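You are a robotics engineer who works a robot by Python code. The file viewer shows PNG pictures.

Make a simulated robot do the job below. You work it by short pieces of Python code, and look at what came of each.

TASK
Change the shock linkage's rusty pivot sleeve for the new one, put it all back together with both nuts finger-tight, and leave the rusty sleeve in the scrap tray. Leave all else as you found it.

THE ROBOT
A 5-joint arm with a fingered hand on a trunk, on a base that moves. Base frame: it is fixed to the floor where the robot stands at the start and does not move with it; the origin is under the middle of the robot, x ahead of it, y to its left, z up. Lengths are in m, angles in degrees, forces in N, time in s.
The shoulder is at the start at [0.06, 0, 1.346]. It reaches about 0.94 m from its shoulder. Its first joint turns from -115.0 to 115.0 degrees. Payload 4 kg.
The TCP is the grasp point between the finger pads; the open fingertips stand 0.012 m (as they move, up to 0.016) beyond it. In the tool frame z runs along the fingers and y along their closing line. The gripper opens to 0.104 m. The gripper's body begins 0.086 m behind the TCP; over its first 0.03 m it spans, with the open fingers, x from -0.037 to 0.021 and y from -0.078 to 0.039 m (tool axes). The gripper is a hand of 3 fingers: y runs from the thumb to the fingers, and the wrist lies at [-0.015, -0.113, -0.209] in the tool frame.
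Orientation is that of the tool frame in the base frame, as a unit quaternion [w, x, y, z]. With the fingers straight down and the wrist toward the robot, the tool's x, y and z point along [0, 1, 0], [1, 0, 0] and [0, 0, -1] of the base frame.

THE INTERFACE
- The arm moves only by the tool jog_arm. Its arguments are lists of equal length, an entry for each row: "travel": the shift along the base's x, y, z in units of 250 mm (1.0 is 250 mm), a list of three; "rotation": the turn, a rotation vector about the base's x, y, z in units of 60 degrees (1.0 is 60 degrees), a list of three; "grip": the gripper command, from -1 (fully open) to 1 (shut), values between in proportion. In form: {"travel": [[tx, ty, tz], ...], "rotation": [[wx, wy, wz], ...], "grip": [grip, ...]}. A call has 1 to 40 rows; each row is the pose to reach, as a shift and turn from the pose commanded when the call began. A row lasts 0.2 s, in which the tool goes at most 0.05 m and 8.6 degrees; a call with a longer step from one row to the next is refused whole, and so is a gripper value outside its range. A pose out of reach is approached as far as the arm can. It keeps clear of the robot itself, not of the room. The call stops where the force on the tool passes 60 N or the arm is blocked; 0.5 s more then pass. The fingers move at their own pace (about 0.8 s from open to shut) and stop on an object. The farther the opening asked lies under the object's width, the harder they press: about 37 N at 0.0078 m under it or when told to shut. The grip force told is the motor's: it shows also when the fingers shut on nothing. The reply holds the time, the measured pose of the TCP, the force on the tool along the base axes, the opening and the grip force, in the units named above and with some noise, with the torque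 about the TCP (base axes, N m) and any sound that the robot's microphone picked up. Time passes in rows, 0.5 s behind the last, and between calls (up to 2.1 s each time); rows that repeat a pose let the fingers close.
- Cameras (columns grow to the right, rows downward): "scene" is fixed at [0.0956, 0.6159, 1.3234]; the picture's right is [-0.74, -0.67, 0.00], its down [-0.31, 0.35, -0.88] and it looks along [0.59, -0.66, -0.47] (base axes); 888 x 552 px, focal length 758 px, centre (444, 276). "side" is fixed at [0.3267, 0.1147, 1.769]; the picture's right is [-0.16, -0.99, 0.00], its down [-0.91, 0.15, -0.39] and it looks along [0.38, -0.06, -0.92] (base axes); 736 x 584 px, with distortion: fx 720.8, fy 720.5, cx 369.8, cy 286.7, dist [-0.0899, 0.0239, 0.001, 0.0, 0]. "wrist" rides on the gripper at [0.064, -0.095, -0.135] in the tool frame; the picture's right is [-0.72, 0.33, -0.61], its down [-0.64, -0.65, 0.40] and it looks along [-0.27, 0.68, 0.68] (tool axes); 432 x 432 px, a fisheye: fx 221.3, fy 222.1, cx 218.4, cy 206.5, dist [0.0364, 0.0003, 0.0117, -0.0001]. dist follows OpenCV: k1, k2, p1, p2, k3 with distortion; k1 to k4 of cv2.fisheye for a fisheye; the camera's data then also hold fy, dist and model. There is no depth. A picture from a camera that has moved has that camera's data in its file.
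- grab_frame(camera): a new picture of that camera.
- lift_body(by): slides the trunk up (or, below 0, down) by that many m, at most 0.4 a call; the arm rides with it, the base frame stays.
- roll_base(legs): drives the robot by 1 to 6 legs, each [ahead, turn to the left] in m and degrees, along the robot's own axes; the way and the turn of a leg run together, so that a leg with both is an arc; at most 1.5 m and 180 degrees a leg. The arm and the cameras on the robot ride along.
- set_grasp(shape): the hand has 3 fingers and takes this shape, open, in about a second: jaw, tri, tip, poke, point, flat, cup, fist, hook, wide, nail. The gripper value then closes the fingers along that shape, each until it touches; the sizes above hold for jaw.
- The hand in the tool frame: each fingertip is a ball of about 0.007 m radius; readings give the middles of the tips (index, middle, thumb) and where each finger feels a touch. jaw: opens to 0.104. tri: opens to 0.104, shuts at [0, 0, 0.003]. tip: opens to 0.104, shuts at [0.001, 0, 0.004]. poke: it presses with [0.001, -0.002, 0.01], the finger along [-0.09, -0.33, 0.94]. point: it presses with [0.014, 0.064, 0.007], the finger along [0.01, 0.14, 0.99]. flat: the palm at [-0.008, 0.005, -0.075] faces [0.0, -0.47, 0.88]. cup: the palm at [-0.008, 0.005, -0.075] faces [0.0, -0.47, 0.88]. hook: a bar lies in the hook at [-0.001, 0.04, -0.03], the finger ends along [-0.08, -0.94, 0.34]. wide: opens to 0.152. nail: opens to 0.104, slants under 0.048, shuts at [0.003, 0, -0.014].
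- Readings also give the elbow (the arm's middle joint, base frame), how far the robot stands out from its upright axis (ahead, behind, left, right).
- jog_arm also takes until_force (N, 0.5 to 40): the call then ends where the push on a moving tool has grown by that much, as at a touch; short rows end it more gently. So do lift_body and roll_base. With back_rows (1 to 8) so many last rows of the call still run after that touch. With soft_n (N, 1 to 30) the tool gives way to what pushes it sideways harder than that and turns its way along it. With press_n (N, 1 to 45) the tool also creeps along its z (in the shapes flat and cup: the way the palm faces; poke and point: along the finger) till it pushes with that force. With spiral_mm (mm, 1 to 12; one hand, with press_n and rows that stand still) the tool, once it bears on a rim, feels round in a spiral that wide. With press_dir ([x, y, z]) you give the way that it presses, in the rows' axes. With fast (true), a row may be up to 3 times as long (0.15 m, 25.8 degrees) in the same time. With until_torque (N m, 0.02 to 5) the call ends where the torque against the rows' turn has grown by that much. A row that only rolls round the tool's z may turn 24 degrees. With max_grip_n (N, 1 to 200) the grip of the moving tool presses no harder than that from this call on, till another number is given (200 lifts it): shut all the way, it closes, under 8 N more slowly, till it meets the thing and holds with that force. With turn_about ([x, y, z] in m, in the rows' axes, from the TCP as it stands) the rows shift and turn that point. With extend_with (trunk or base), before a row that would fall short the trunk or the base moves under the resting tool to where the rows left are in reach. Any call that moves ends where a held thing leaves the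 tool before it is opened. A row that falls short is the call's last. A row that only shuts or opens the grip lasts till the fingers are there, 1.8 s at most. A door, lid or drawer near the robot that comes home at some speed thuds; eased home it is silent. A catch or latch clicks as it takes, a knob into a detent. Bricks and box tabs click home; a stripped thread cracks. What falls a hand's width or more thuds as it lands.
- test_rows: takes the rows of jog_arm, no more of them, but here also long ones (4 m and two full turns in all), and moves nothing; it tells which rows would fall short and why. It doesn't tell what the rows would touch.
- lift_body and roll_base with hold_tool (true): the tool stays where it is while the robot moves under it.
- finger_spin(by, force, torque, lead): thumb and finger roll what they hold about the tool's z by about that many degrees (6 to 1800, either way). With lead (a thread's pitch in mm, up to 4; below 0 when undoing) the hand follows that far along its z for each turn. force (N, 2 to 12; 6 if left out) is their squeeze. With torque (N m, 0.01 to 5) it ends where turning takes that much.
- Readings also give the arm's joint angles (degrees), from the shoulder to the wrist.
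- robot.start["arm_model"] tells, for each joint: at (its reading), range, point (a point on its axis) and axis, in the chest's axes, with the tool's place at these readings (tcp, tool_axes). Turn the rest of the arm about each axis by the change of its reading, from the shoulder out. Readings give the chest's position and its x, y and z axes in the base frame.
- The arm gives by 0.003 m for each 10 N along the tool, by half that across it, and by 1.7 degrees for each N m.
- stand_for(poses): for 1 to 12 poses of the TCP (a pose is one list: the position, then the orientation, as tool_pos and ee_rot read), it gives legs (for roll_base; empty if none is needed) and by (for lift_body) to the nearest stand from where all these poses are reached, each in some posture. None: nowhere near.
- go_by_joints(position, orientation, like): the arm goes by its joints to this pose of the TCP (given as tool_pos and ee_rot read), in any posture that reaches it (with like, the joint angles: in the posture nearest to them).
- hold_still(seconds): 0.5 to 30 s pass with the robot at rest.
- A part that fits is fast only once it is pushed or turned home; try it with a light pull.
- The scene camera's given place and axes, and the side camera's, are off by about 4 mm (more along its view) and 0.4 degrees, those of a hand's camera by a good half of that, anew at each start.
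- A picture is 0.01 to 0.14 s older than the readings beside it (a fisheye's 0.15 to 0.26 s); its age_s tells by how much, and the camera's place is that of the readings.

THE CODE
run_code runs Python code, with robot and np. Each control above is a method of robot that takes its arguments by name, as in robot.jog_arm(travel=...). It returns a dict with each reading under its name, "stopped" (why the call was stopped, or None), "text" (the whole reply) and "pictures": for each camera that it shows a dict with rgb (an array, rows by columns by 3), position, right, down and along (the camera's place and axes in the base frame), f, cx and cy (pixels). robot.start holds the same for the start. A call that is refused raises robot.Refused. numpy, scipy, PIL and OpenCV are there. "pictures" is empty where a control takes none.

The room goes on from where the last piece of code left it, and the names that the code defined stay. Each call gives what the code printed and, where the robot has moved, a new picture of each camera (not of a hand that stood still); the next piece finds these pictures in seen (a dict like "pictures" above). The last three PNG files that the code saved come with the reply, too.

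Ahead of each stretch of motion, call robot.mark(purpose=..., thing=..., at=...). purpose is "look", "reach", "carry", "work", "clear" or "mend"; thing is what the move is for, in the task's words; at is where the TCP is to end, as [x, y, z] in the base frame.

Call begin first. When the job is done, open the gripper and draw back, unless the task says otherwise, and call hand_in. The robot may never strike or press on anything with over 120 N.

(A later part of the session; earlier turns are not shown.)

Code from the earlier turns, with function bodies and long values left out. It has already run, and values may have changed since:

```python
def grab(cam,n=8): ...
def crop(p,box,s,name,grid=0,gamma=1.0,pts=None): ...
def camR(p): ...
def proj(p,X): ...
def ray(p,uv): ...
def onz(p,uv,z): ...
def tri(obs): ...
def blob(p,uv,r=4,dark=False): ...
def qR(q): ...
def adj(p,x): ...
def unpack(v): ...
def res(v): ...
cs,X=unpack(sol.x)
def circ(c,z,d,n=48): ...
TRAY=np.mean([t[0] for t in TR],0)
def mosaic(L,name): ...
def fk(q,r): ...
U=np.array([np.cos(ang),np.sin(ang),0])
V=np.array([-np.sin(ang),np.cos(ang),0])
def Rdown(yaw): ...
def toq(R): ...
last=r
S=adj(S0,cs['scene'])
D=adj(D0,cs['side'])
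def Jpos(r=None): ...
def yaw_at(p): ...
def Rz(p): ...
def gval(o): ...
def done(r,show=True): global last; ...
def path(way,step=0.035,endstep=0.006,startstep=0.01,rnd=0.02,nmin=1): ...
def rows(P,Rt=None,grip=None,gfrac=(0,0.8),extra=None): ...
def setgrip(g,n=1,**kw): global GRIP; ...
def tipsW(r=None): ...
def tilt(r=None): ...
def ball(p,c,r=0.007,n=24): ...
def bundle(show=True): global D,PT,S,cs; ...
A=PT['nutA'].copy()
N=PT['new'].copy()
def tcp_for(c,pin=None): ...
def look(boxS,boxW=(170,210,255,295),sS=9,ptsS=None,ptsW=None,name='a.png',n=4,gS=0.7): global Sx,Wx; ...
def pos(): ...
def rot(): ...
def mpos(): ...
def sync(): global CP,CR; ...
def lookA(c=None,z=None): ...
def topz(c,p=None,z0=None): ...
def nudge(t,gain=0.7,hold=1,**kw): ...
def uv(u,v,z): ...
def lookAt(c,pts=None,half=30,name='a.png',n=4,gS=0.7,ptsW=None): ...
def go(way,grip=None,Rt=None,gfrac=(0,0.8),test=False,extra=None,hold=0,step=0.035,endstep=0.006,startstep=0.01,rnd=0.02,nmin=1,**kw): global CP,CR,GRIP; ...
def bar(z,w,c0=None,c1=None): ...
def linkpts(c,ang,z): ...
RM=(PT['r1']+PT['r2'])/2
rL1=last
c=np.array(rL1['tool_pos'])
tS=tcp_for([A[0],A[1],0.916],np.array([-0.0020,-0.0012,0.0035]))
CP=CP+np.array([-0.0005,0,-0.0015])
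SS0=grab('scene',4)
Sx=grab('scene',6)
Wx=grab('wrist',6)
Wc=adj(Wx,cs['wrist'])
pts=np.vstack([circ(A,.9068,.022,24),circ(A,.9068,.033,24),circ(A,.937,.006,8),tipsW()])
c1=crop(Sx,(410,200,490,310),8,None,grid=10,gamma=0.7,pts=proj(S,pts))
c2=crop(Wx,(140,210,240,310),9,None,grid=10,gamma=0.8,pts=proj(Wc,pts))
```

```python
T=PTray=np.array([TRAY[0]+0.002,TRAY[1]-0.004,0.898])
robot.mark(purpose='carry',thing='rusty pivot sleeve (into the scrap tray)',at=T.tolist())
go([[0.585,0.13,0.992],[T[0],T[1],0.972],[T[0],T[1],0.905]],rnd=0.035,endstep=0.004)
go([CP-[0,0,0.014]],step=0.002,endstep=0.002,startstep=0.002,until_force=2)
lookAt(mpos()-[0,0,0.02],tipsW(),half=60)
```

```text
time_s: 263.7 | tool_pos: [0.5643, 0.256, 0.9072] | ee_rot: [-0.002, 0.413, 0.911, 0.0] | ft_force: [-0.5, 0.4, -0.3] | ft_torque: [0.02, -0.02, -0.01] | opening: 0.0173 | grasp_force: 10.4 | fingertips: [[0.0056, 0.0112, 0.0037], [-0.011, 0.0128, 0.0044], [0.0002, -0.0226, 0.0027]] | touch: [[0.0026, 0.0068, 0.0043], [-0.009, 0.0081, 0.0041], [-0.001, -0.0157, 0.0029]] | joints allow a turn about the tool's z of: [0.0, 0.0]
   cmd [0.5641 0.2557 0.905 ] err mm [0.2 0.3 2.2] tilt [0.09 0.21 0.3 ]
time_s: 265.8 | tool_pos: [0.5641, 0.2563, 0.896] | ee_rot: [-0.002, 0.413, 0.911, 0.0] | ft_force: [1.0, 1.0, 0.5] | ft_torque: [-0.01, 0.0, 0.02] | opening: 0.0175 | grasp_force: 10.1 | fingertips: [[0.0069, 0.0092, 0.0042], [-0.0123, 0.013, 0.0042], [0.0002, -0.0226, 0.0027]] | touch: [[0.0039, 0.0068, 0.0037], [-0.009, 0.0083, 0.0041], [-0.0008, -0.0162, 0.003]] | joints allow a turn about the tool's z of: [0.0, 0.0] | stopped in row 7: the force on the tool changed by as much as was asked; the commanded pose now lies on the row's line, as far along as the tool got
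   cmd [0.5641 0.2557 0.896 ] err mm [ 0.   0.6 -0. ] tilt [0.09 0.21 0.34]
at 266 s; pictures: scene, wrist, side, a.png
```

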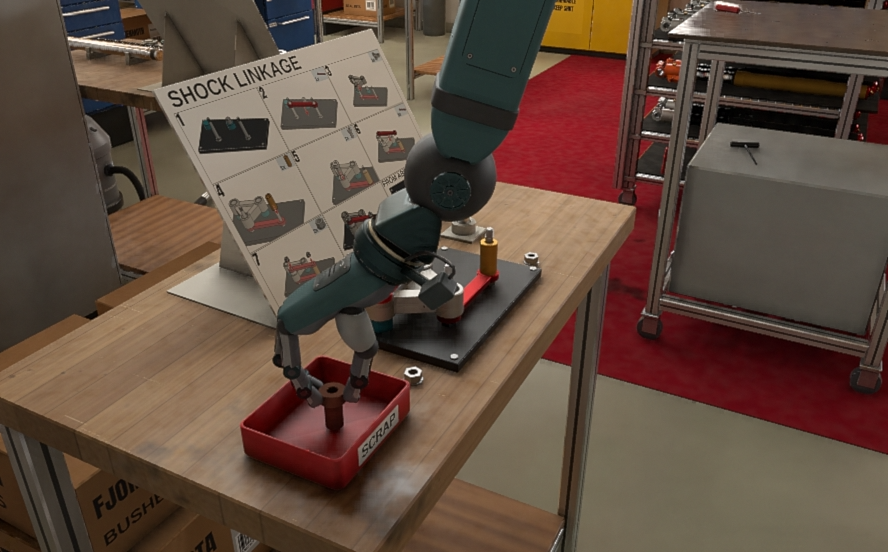

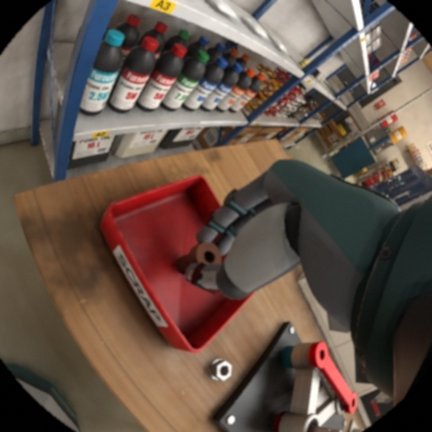

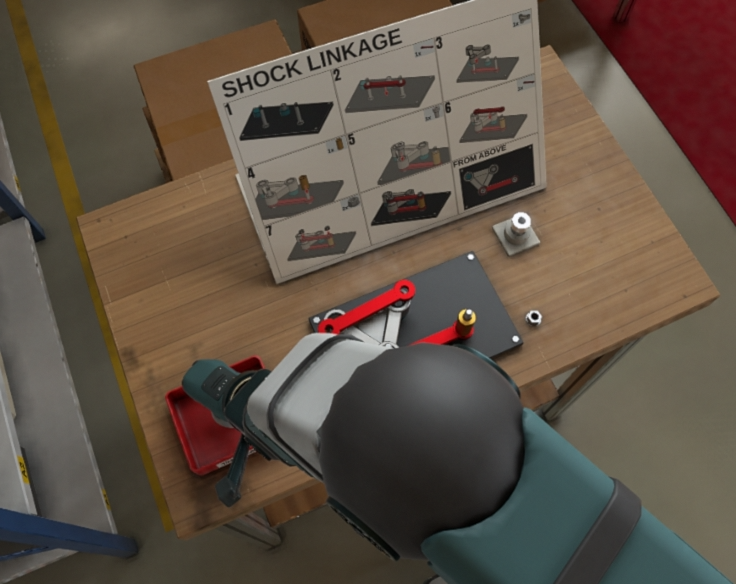

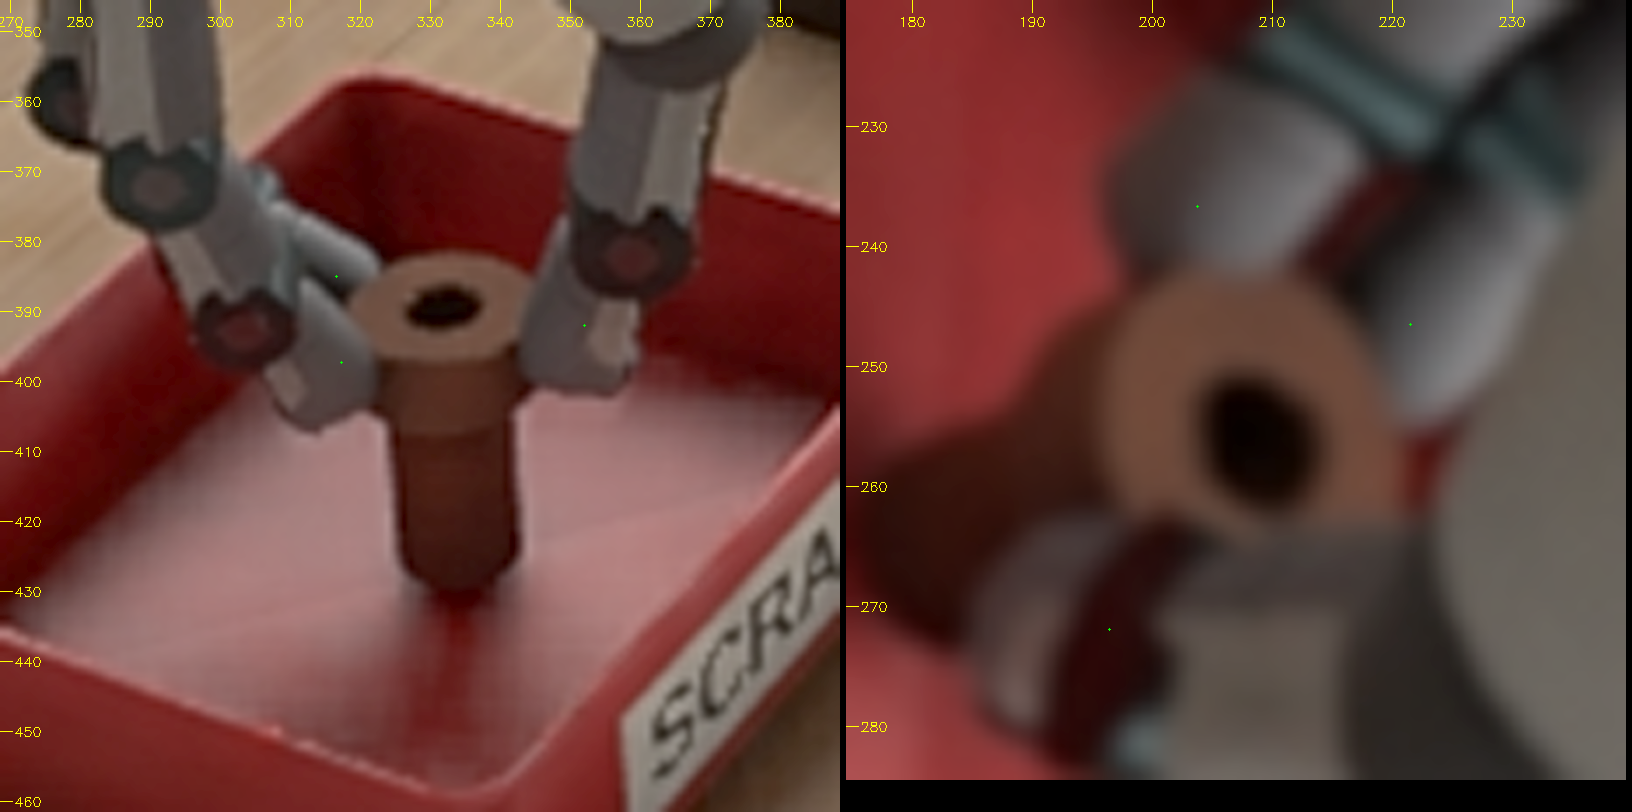

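```python
for a,b in [((546,189.5),(456,209)),((537,-1),(372,29)),((208,81),(154,89))]:
    X,e=tri([(D,np.array(a)),(S,np.array(b))]); print(X,X@U,X@V,np.round(e,1).tolist())
print(N@U,N@V)
robot.mark(purpose='clear',thing='rusty pivot sleeve (let go)',at=[float(T[0]),float(T[1]),0.95])
setgrip(gval(0.044))
tN=tcp_for([N[0],N[1],N[2]-0.0055],np.array([-0.0022,-0.0020,0.0037])); print(tN)
robot.mark(purpose='reach',thing='new pivot sleeve',at=tN.tolist())
go([[T[0],T[1],0.975],[0.65,0.04,0.985],[tN[0],tN[1],0.975],[tN[0],tN[1],0.918]],step=0.042,rnd=0.04,endstep=0.004,hold=2)
Sx=grab('scene',6); Wx=grab('wrist',6); Dx=grab('side',6); Wc=adj(Wx,cs['wrist']); W5=Wx; D5=Dx; S5=Sx
pts=np.vstack([circ(N,N[2],.024,24),circ(N,N[2]-.012,.024,24),N,tipsW()])
c1=crop(Sx,(430,165,500,245),10,None,grid=10,gamma=0.7,pts=proj(S,pts)); c2=crop(Wx,(160,215,240,295),10,None,grid=10,gamma=0.8,pts=proj(Wc,pts)); mosaic([c1,c2],'a.png')
crop(Dx,(305,270,490,385),8,'b.png',grid=10,gamma=0.8,pts=proj(D,np.vstack([circ(A,.9068,.022,24),circ(A,.9068,.033,24),circ(A,.937,.006,8)])))
```

```text
[ 0.8304 -0.2323  0.8487] 0.745050196922837 -0.43407954215521094 [[-0.5, -0.5], [0.7, 0.2]]
[ 0.956  -0.19    1.1149] 0.8772341962566872 -0.424893348782944 [[-4.2, -4.0], [4.5, 1.7]]
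[0.8856 0.211  1.115 ] 0.910202079898118 -0.019054543735849826 [[0.1, 0.1], [-0.2, -0.1]]
0.6951327389858476 -0.3549440813987917
time_s: 267.0 | tool_pos: [0.5642, 0.2563, 0.8959] | ee_rot: [-0.002, 0.413, 0.911, 0.0] | ft_force: [0.0, 0.2, -0.5] | mean force: [0.26, -0.01, 0.02] | ft_torque: [0.0, -0.02, 0.0] | opening: 0.0434 | grasp_force: 0.2 | fingertips: [[0.0054, 0.029, 0.004], [-0.0112, 0.0288, 0.0042], [0.0004, -0.0301, 0.003]] | joints allow a turn about the tool's z of: [0.0, 0.0]
[ 0.7643 -0.1662  0.8936]
time_s: 271.2 | tool_pos: [0.7647, -0.167, 0.9175] | ee_rot: [0.001, 0.731, 0.682, 0.0] | ft_force: [-0.4, -0.3, 0.0] | mean force: [0.04, 0.29, 0.25] | ft_torque: [0.0, 0.0, 0.03] | opening: 0.0435 | grasp_force: 0.0 | fingertips: [[0.0054, 0.029, 0.004], [-0.0112, 0.0288, 0.0042], [0.0004, -0.0301, 0.003]] | joints allow a turn about the tool's z of: [0.0, 0.0]
   cmd [ 0.7643 -0.1662  0.918 ] err mm [ 0.4 -0.8 -0.5] tilt [-0.08 -0.08  0.17]
at 271 s; pictures: scene, wrist, side, a.png, b.png
```

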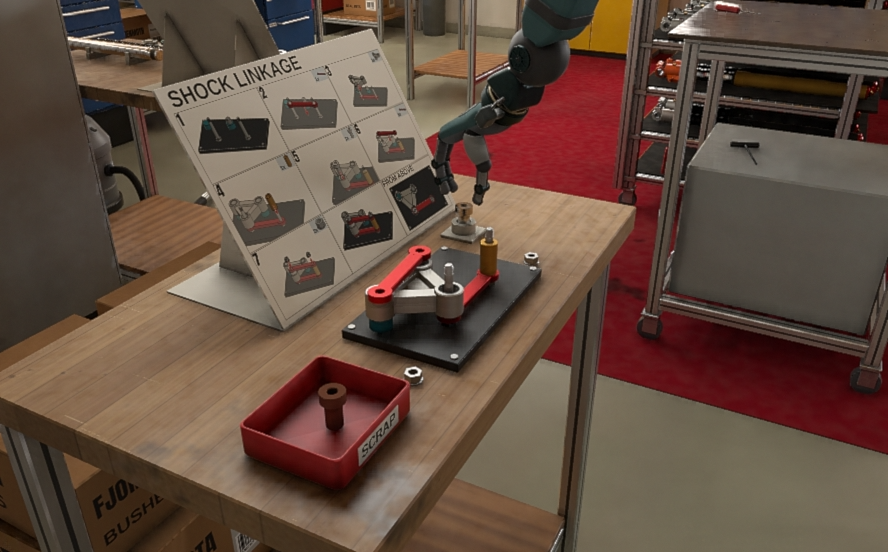

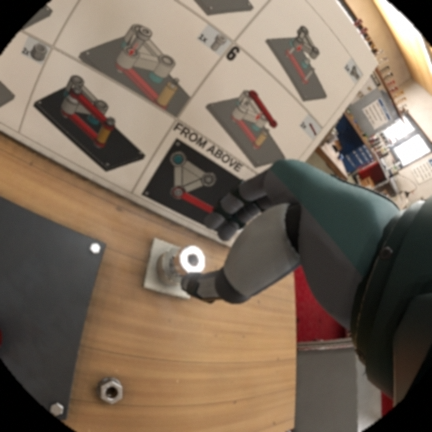

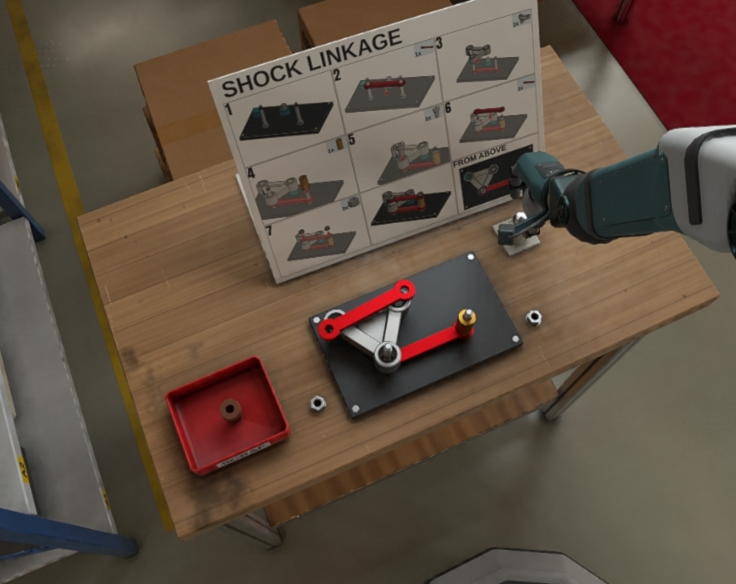

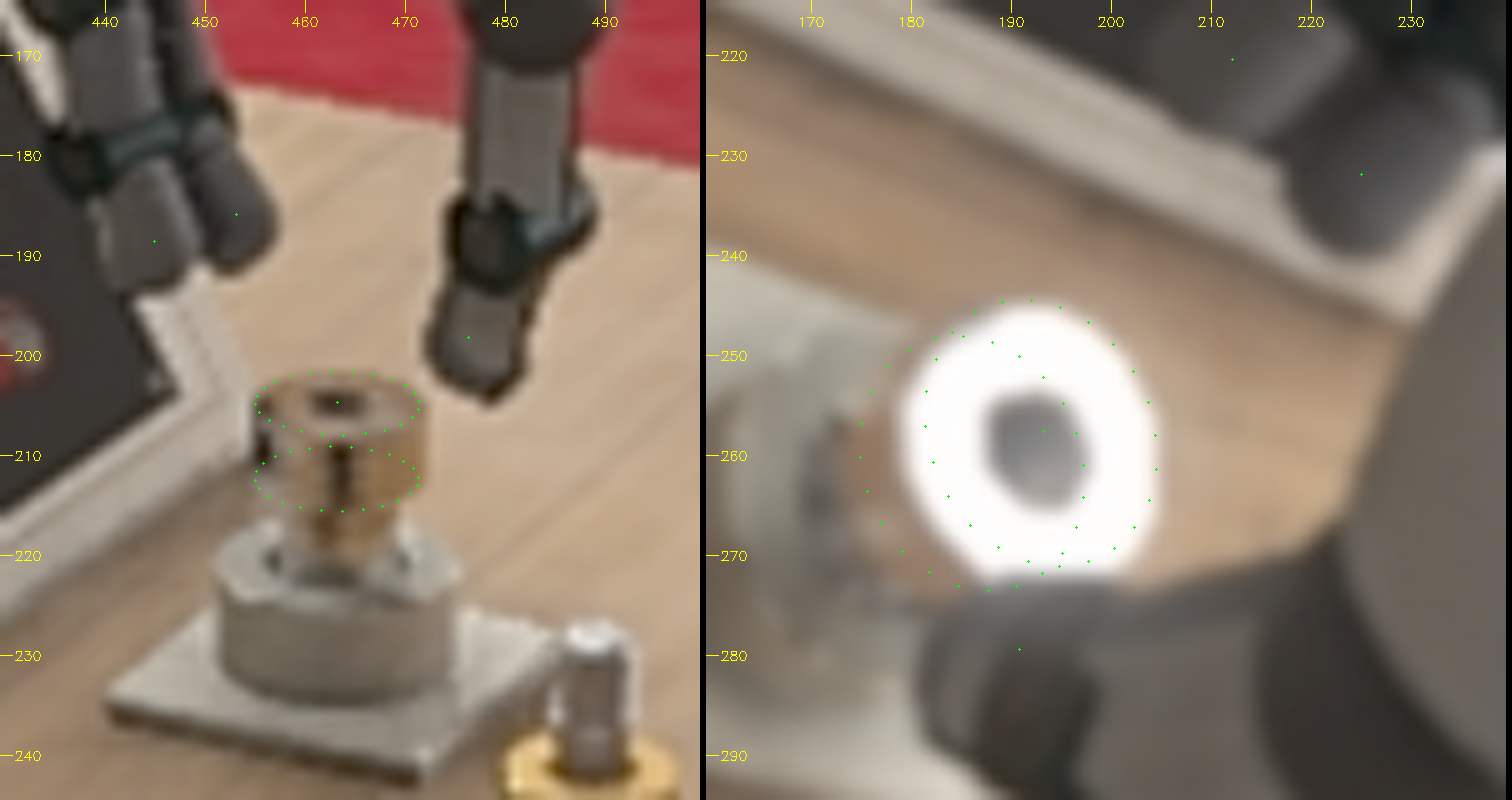

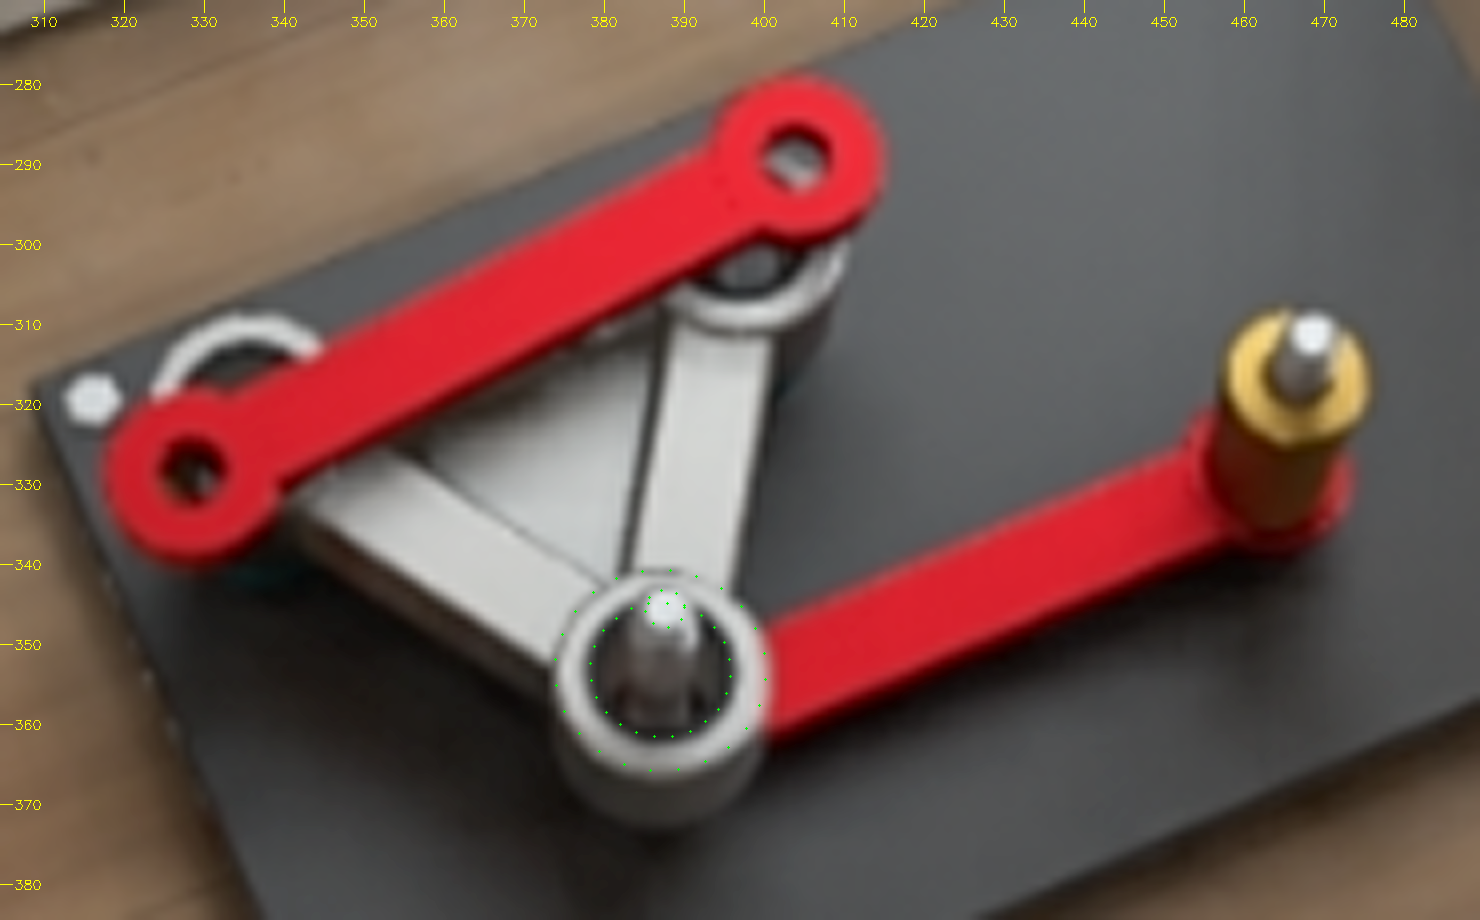

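```python
Nw=onz(Wc,(192.8,259.4),N[2]); print(Nw,N)
tN=tcp_for([Nw[0],Nw[1],N[2]-0.0055],np.array([-0.0022,-0.0020,0.0037])); print(tN)
go([tN+[-0.0002,0.0005,0.0002]],step=0.007,endstep=0.003,hold=1,until_force=3)
setgrip(1.0,max_grip_n=6)
robot.mark(purpose='carry',thing='new pivot sleeve (lift it from its holder)',at=[float(tN[0]),float(tN[1]),0.925])
go([CP+[0,0,0.030]],step=0.006,endstep=0.006,startstep=0.002,until_force=5)
lookAt(mpos()-[0,0,0.02],tipsW(),half=42)
```

```text
[ 0.7604 -0.1684  0.8954] [ 0.7622 -0.1683  0.8954]
[ 0.7625 -0.1663  0.8936]
time_s: 272.6 | tool_pos: [0.7643, -0.1665, 0.8926] | ee_rot: [0.001, 0.731, 0.682, 0.001] | ft_force: [-0.1, -0.2, 0.5] | ft_torque: [0.04, 0.02, 0.0] | opening: 0.0435 | grasp_force: 0.0 | fingertips: [[0.0054, 0.029, 0.004], [-0.0112, 0.0288, 0.0042], [0.0004, -0.0301, 0.003]] | joints allow a turn about the tool's z of: [0.0, 0.0]
   cmd [ 0.7623 -0.1658  0.8938] err mm [ 2.  -0.7 -1.2] tilt [-0.16  0.01  0.21]
time_s: 274.1 | tool_pos: [0.7642, -0.1666, 0.8929] | ee_rot: [0.001, 0.731, 0.682, 0.001] | ft_force: [0.2, 0.2, 1.1] | mean force: [0.26, -0.12, 0.12] | ft_torque: [0.0, 0.01, -0.02] | opening: 0.0169 | grasp_force: 3.7 | fingertips: [[0.006, 0.0138, 0.0041], [-0.011, 0.0134, 0.0051], [-0.0007, -0.0207, 0.0027]] | touch: [[0.003, 0.009, 0.0037], [-0.0077, 0.0094, 0.0045], [0.0, -0.0153, 0.0034]] | joints allow a turn about the tool's z of: [0.0, 0.0]
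time_s: 275.7 | tool_pos: [0.7638, -0.1666, 0.9226] | ee_rot: [0.001, 0.731, 0.682, 0.001] | ft_force: [-0.5, -0.1, -0.4] | ft_torque: [-0.02, 0.02, -0.03] | opening: 0.0166 | grasp_force: 5.9 | fingertips: [[0.0071, 0.0143, 0.0035], [-0.0109, 0.0135, 0.0044], [-0.0007, -0.0207, 0.0027]] | touch: [[0.0044, 0.0092, 0.0046], [-0.0077, 0.0088, 0.0043], [0.0002, -0.0144, 0.0033]] | joints allow a turn about the tool's z of: [0.0, 0.0]
   cmd [ 0.7623 -0.1658  0.9238] err mm [ 1.5 -0.8 -1.2] tilt [-0.16  0.01  0.2 ]
at 276 s; pictures: scene, wrist, side, a.png
```

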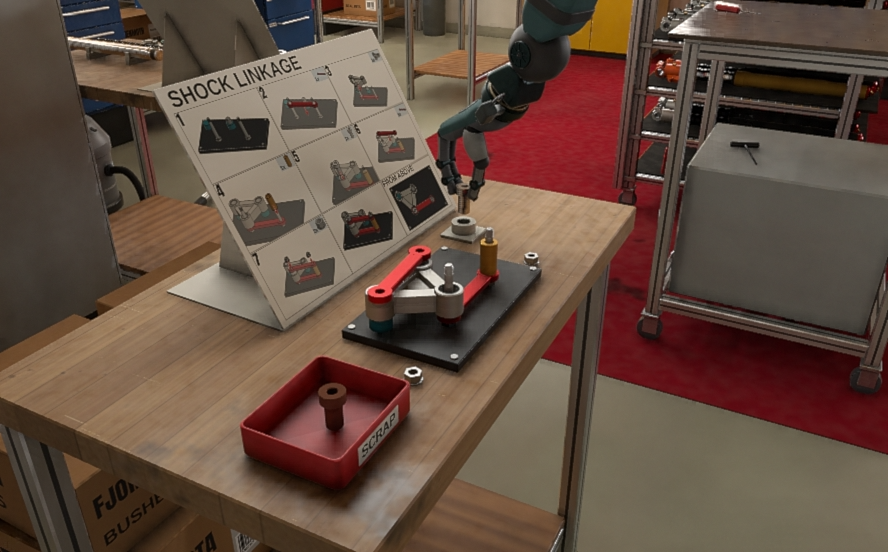

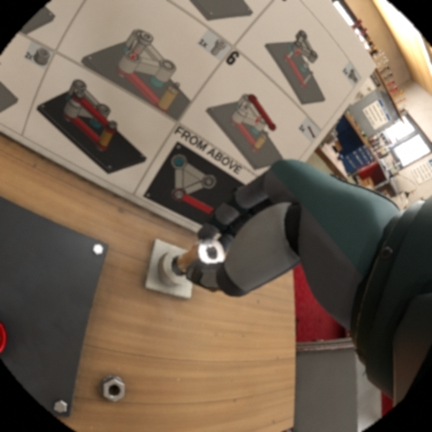

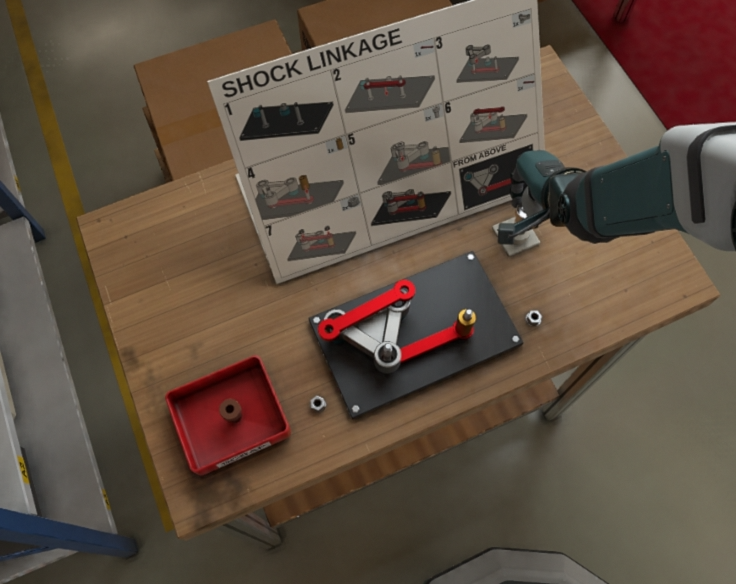

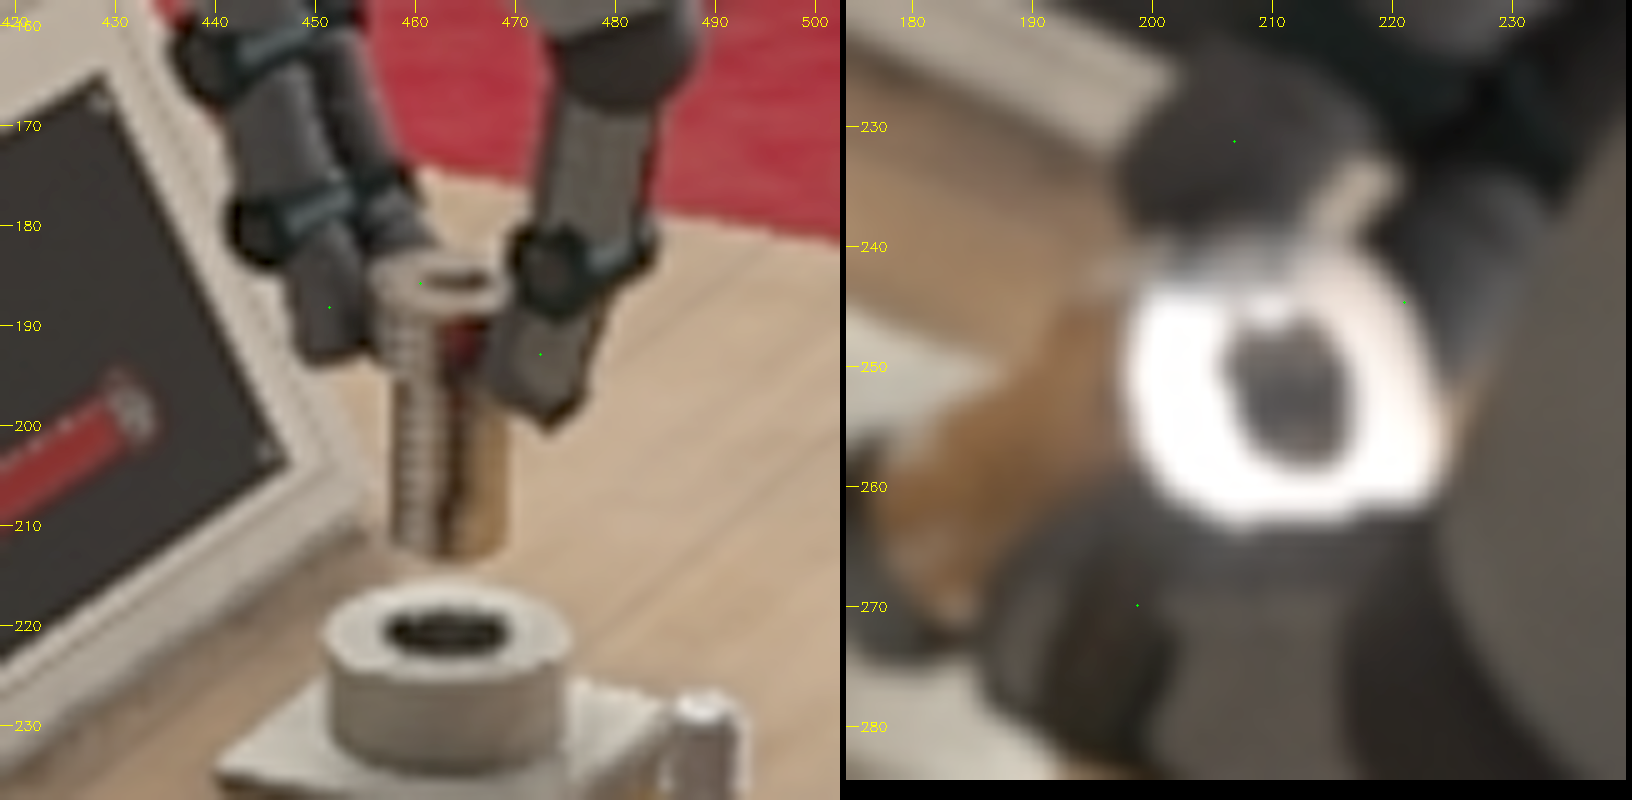

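```python
CP=CP+np.array([0.0008,-0.0004,-0.0005])
sl=np.array([-0.0018,-0.0022,0.0395])
tI=tcp_for([A[0],A[1],0.9425],sl); print(tI)
robot.mark(purpose='carry',thing='new pivot sleeve (onto the stud, into the rocker)',at=[float(tI[0]),float(tI[1]),0.9165])
go([[0.757,-0.157,0.995],[tI[0]+0.004,tI[1]-0.005,1.0],tI],step=0.035,rnd=0.04,endstep=0.003,hold=3)
def cylpts(c,zs,ds,n=24): return np.vstack([circ(c,z,d,n) for z,d in zip(zs,ds)])
Sx=grab('scene',8); Wx=grab('wrist',8); Dx=grab('side',8); Wc=adj(Wx,cs['wrist'])
zt=mpos()[2]+0.0025
pts=np.vstack([cylpts(A,[zt,zt,zt-.012,zt-.042,.937],[.024,.010,.024,.017,.006])])
c1=crop(Sx,(420,210,480,285),12,None,grid=10,gamma=0.8,pts=proj(S,pts)); c2=crop(Wx,(155,225,235,295),12,None,grid=10,gamma=0.8,pts=proj(Wc,pts)); mosaic([c1,c2],'a.png')
crop(Dx,(360,315,420,375),12,'b.png',grid=10,gamma=0.8,pts=proj(D,pts))
```

```text
[0.5998 0.0508 0.982 ]
time_s: 279.2 | tool_pos: [0.6003, 0.0502, 0.981] | ee_rot: [0.0, 0.569, 0.823, 0.001] | ft_force: [0.0, -0.3, -0.6] | mean force: [-0.69, 0.08, -1.07] | ft_torque: [0.0, 0.02, -0.02] | opening: 0.0166 | grasp_force: 6.0 | fingertips: [[0.0071, 0.0143, 0.0035], [-0.0109, 0.0135, 0.0044], [-0.0007, -0.0207, 0.0027]] | touch: [[0.0045, 0.0093, 0.0039], [-0.0079, 0.0084, 0.004], [0.0001, -0.0143, 0.0028]] | joints allow a turn about the tool's z of: [0.0, 0.0]
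   cmd [0.5998 0.0508 0.982 ] err mm [ 0.5 -0.6 -1. ] tilt [-0.09  0.07  0.06]
at 279 s; pictures: scene, wrist, side, a.png, b.png
```

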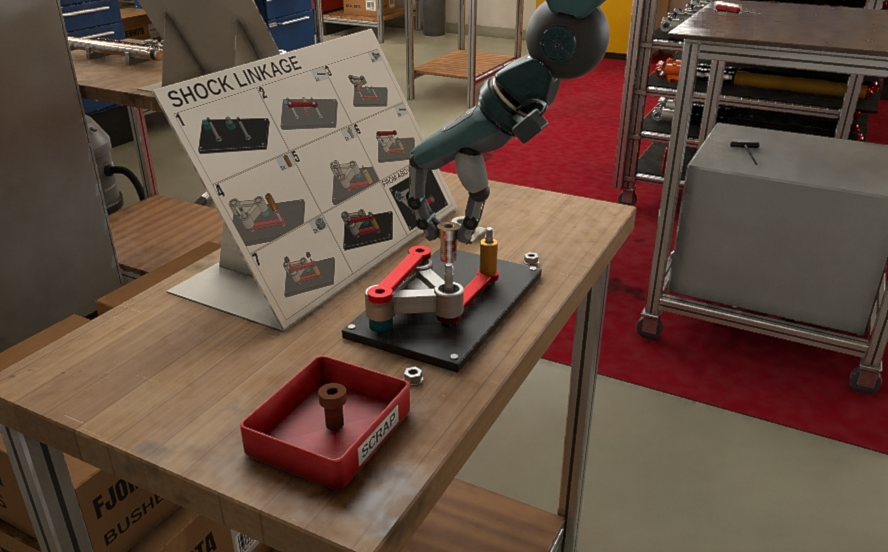

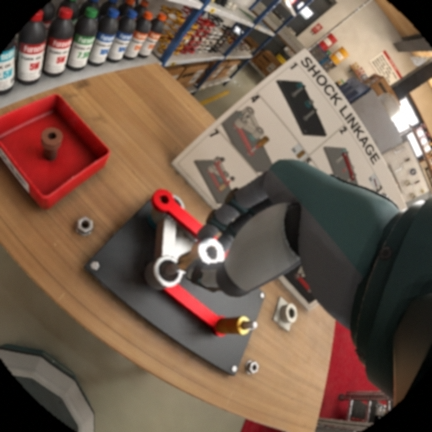

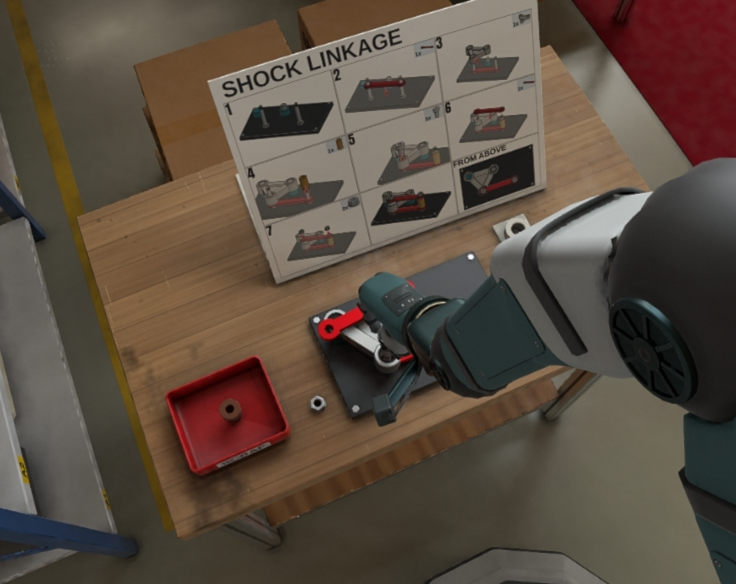

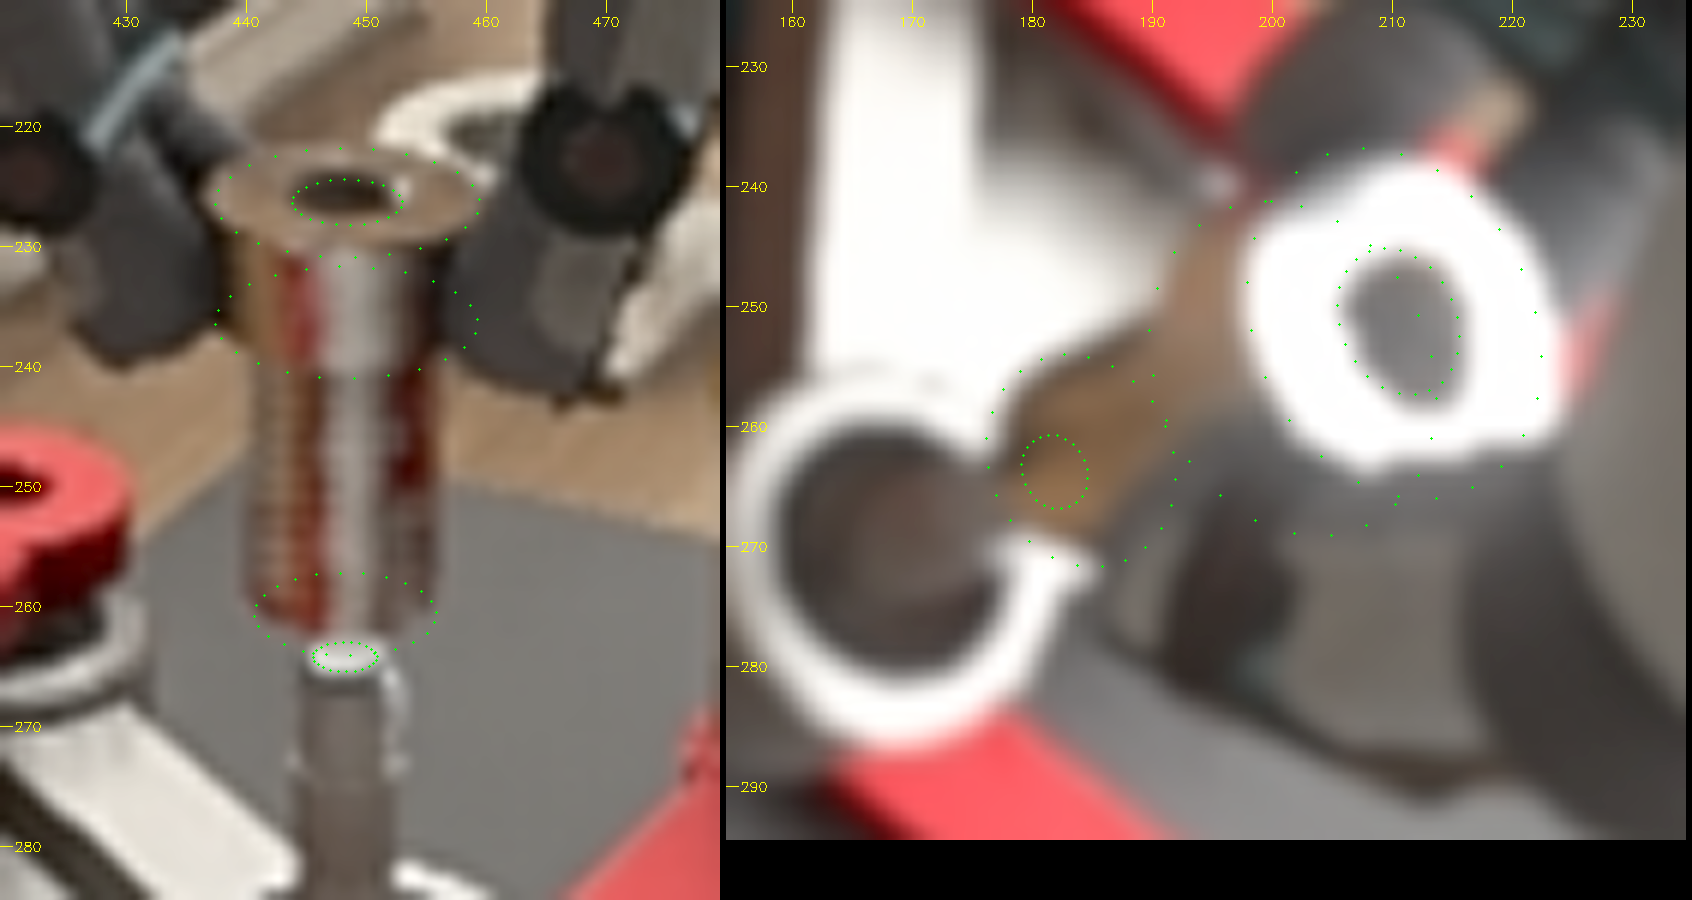

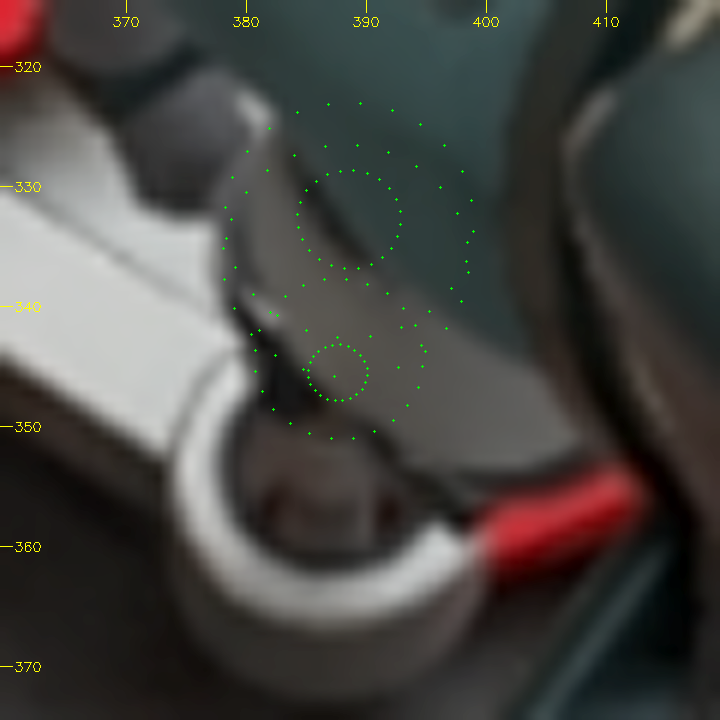

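```python
robot.mark(purpose='work',thing='new pivot sleeve (slide it home)',at=[float(tI[0]),float(tI[1]),0.9165])
go([[CP[0]-0.0003,CP[1]+0.0002,0.913]],step=0.004,endstep=0.002,startstep=0.002,until_force=4)
Sx=grab('scene',4); Wx=grab('wrist',4); Wc=adj(Wx,cs['wrist'])
zt=mpos()[2]+0.0025
pts=np.vstack([cylpts(A,[zt,zt,zt-.012,.937],[.024,.010,.024,.006])])
c1=crop(Sx,(415,235,485,315),11,None,grid=10,gamma=0.8,pts=proj(S,pts)); c2=crop(Wx,(165,215,245,290),11,None,grid=10,gamma=0.8,pts=proj(Wc,pts)); mosaic([c1,c2],'a.png')
```

```text
time_s: 283.2 | tool_pos: [0.6, 0.0509, 0.921] | ee_rot: [0.0, 0.569, 0.823, 0.001] | ft_force: [1.1, 0.4, 0.2] | ft_torque: [0.0, -0.04, 0.02] | opening: 0.0166 | grasp_force: 5.7 | fingertips: [[0.007, 0.0129, 0.004], [-0.0114, 0.0127, 0.0049], [-0.0007, -0.0207, 0.0027]] | touch: [[0.0044, 0.0087, 0.0045], [-0.0077, 0.0099, 0.0062], [-0.0007, -0.0152, 0.003]] | joints allow a turn about the tool's z of: [0.0, 0.0] | stopped in row 18: the force on the tool changed by as much as was asked; the commanded pose now lies on the row's line, as far along as the tool got
   cmd [0.5996 0.051  0.921 ] err mm [ 0.4 -0.1 -0. ] tilt [-0.09  0.07  0.15]
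at 283 s; pictures: scene, wrist, side, a.png
```

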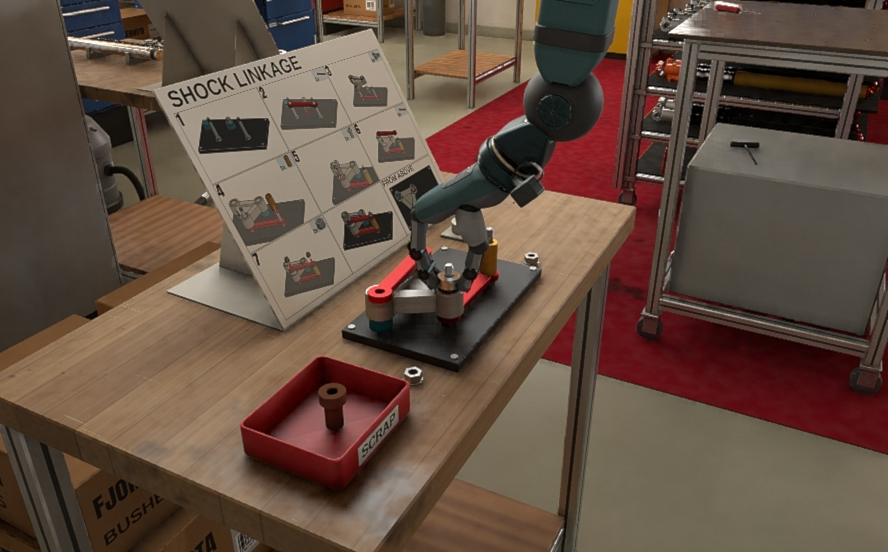

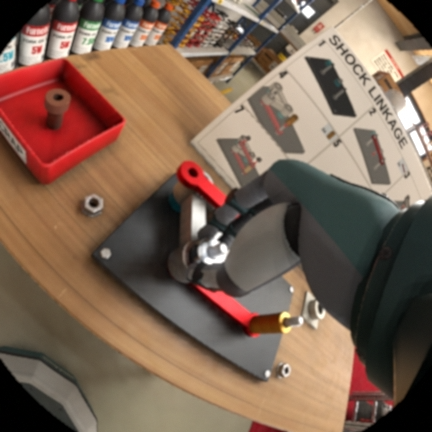

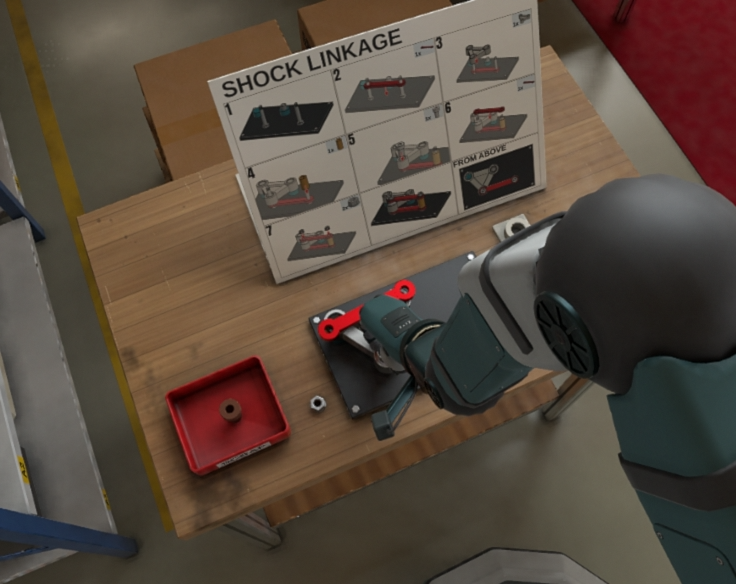

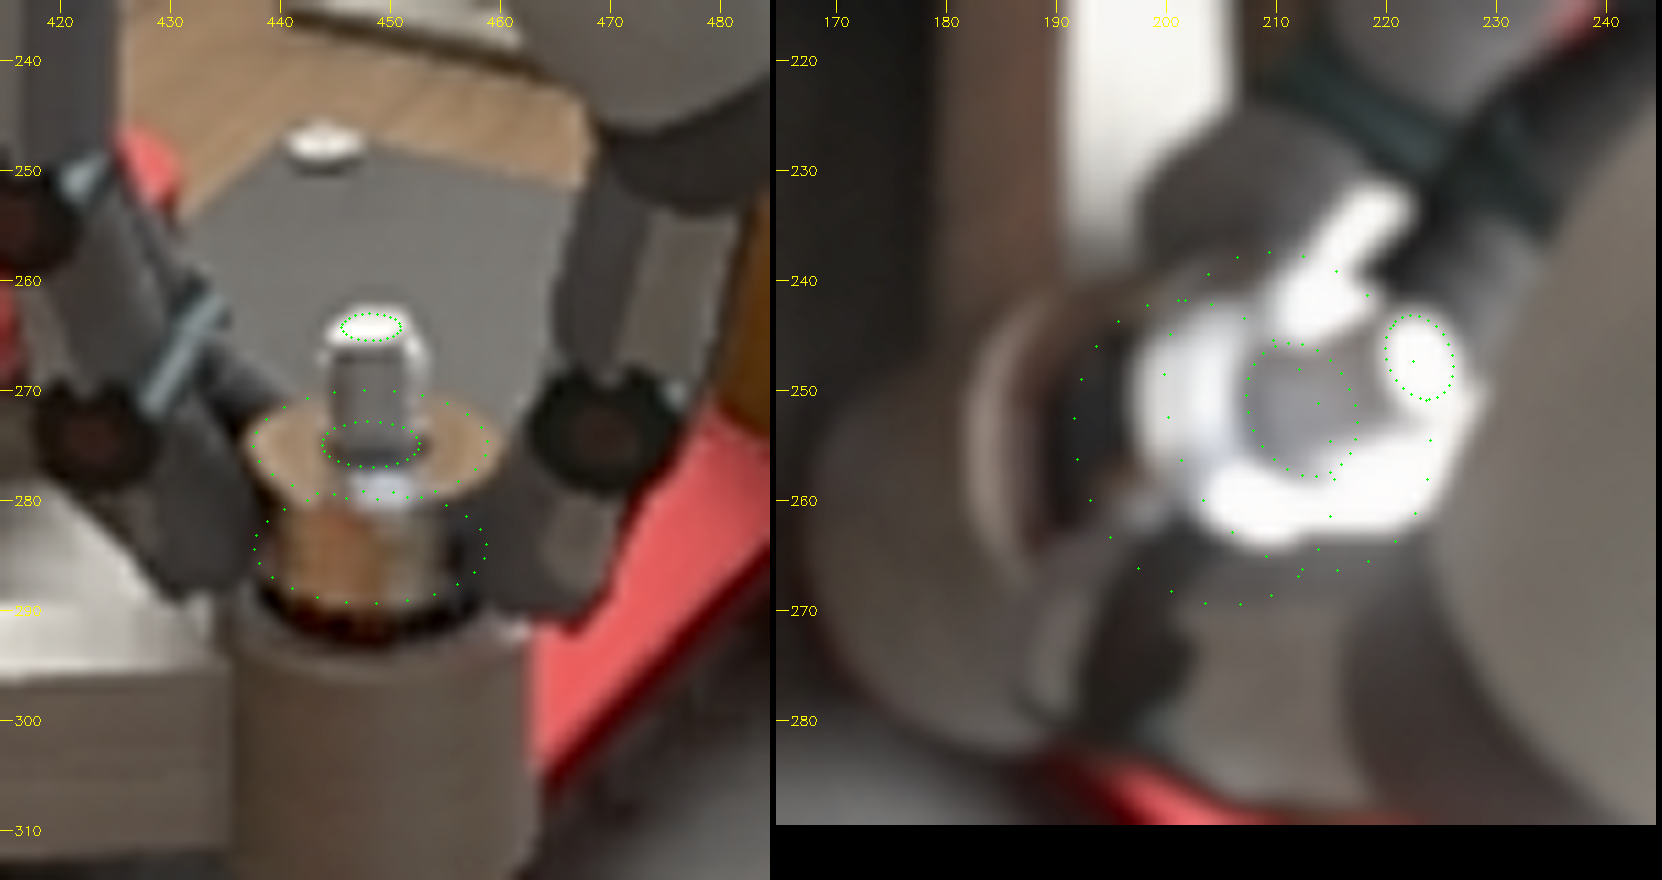

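```python
setgrip(gval(0.040))
Sx=grab('scene',8); Wx=grab('wrist',4); Wc=adj(Wx,cs['wrist'])
pts=np.vstack([cylpts(A,[.919,.919,.9068,.937],[.024,.010,.024,.006])])
c0=crop(SS0,(425,250,475,310),11,None,grid=10,gamma=0.8,pts=proj(S,pts))
c1=crop(Sx,(425,250,475,310),11,None,grid=10,gamma=0.8,pts=proj(S,pts)); c2=crop(Wx,(175,220,240,285),10,None,grid=10,gamma=0.8,pts=proj(Wc,pts)); mosaic([c0,c1,c2],'a.png')
```

```text
time_s: 284.4 | tool_pos: [0.6001, 0.051, 0.9208] | ee_rot: [0.0, 0.569, 0.823, 0.001] | ft_force: [-0.2, 0.0, -0.1] | mean force: [0.28, -0.28, 0.22] | ft_torque: [0.0, 0.01, -0.01] | opening: 0.0377 | grasp_force: 0.1 | fingertips: [[0.0057, 0.0264, 0.004], [-0.0112, 0.0267, 0.0039], [-0.0009, -0.0288, 0.0028]] | joints allow a turn about the tool's z of: [0.0, 0.0]
at 284 s; pictures: scene, wrist, side, a.png
```

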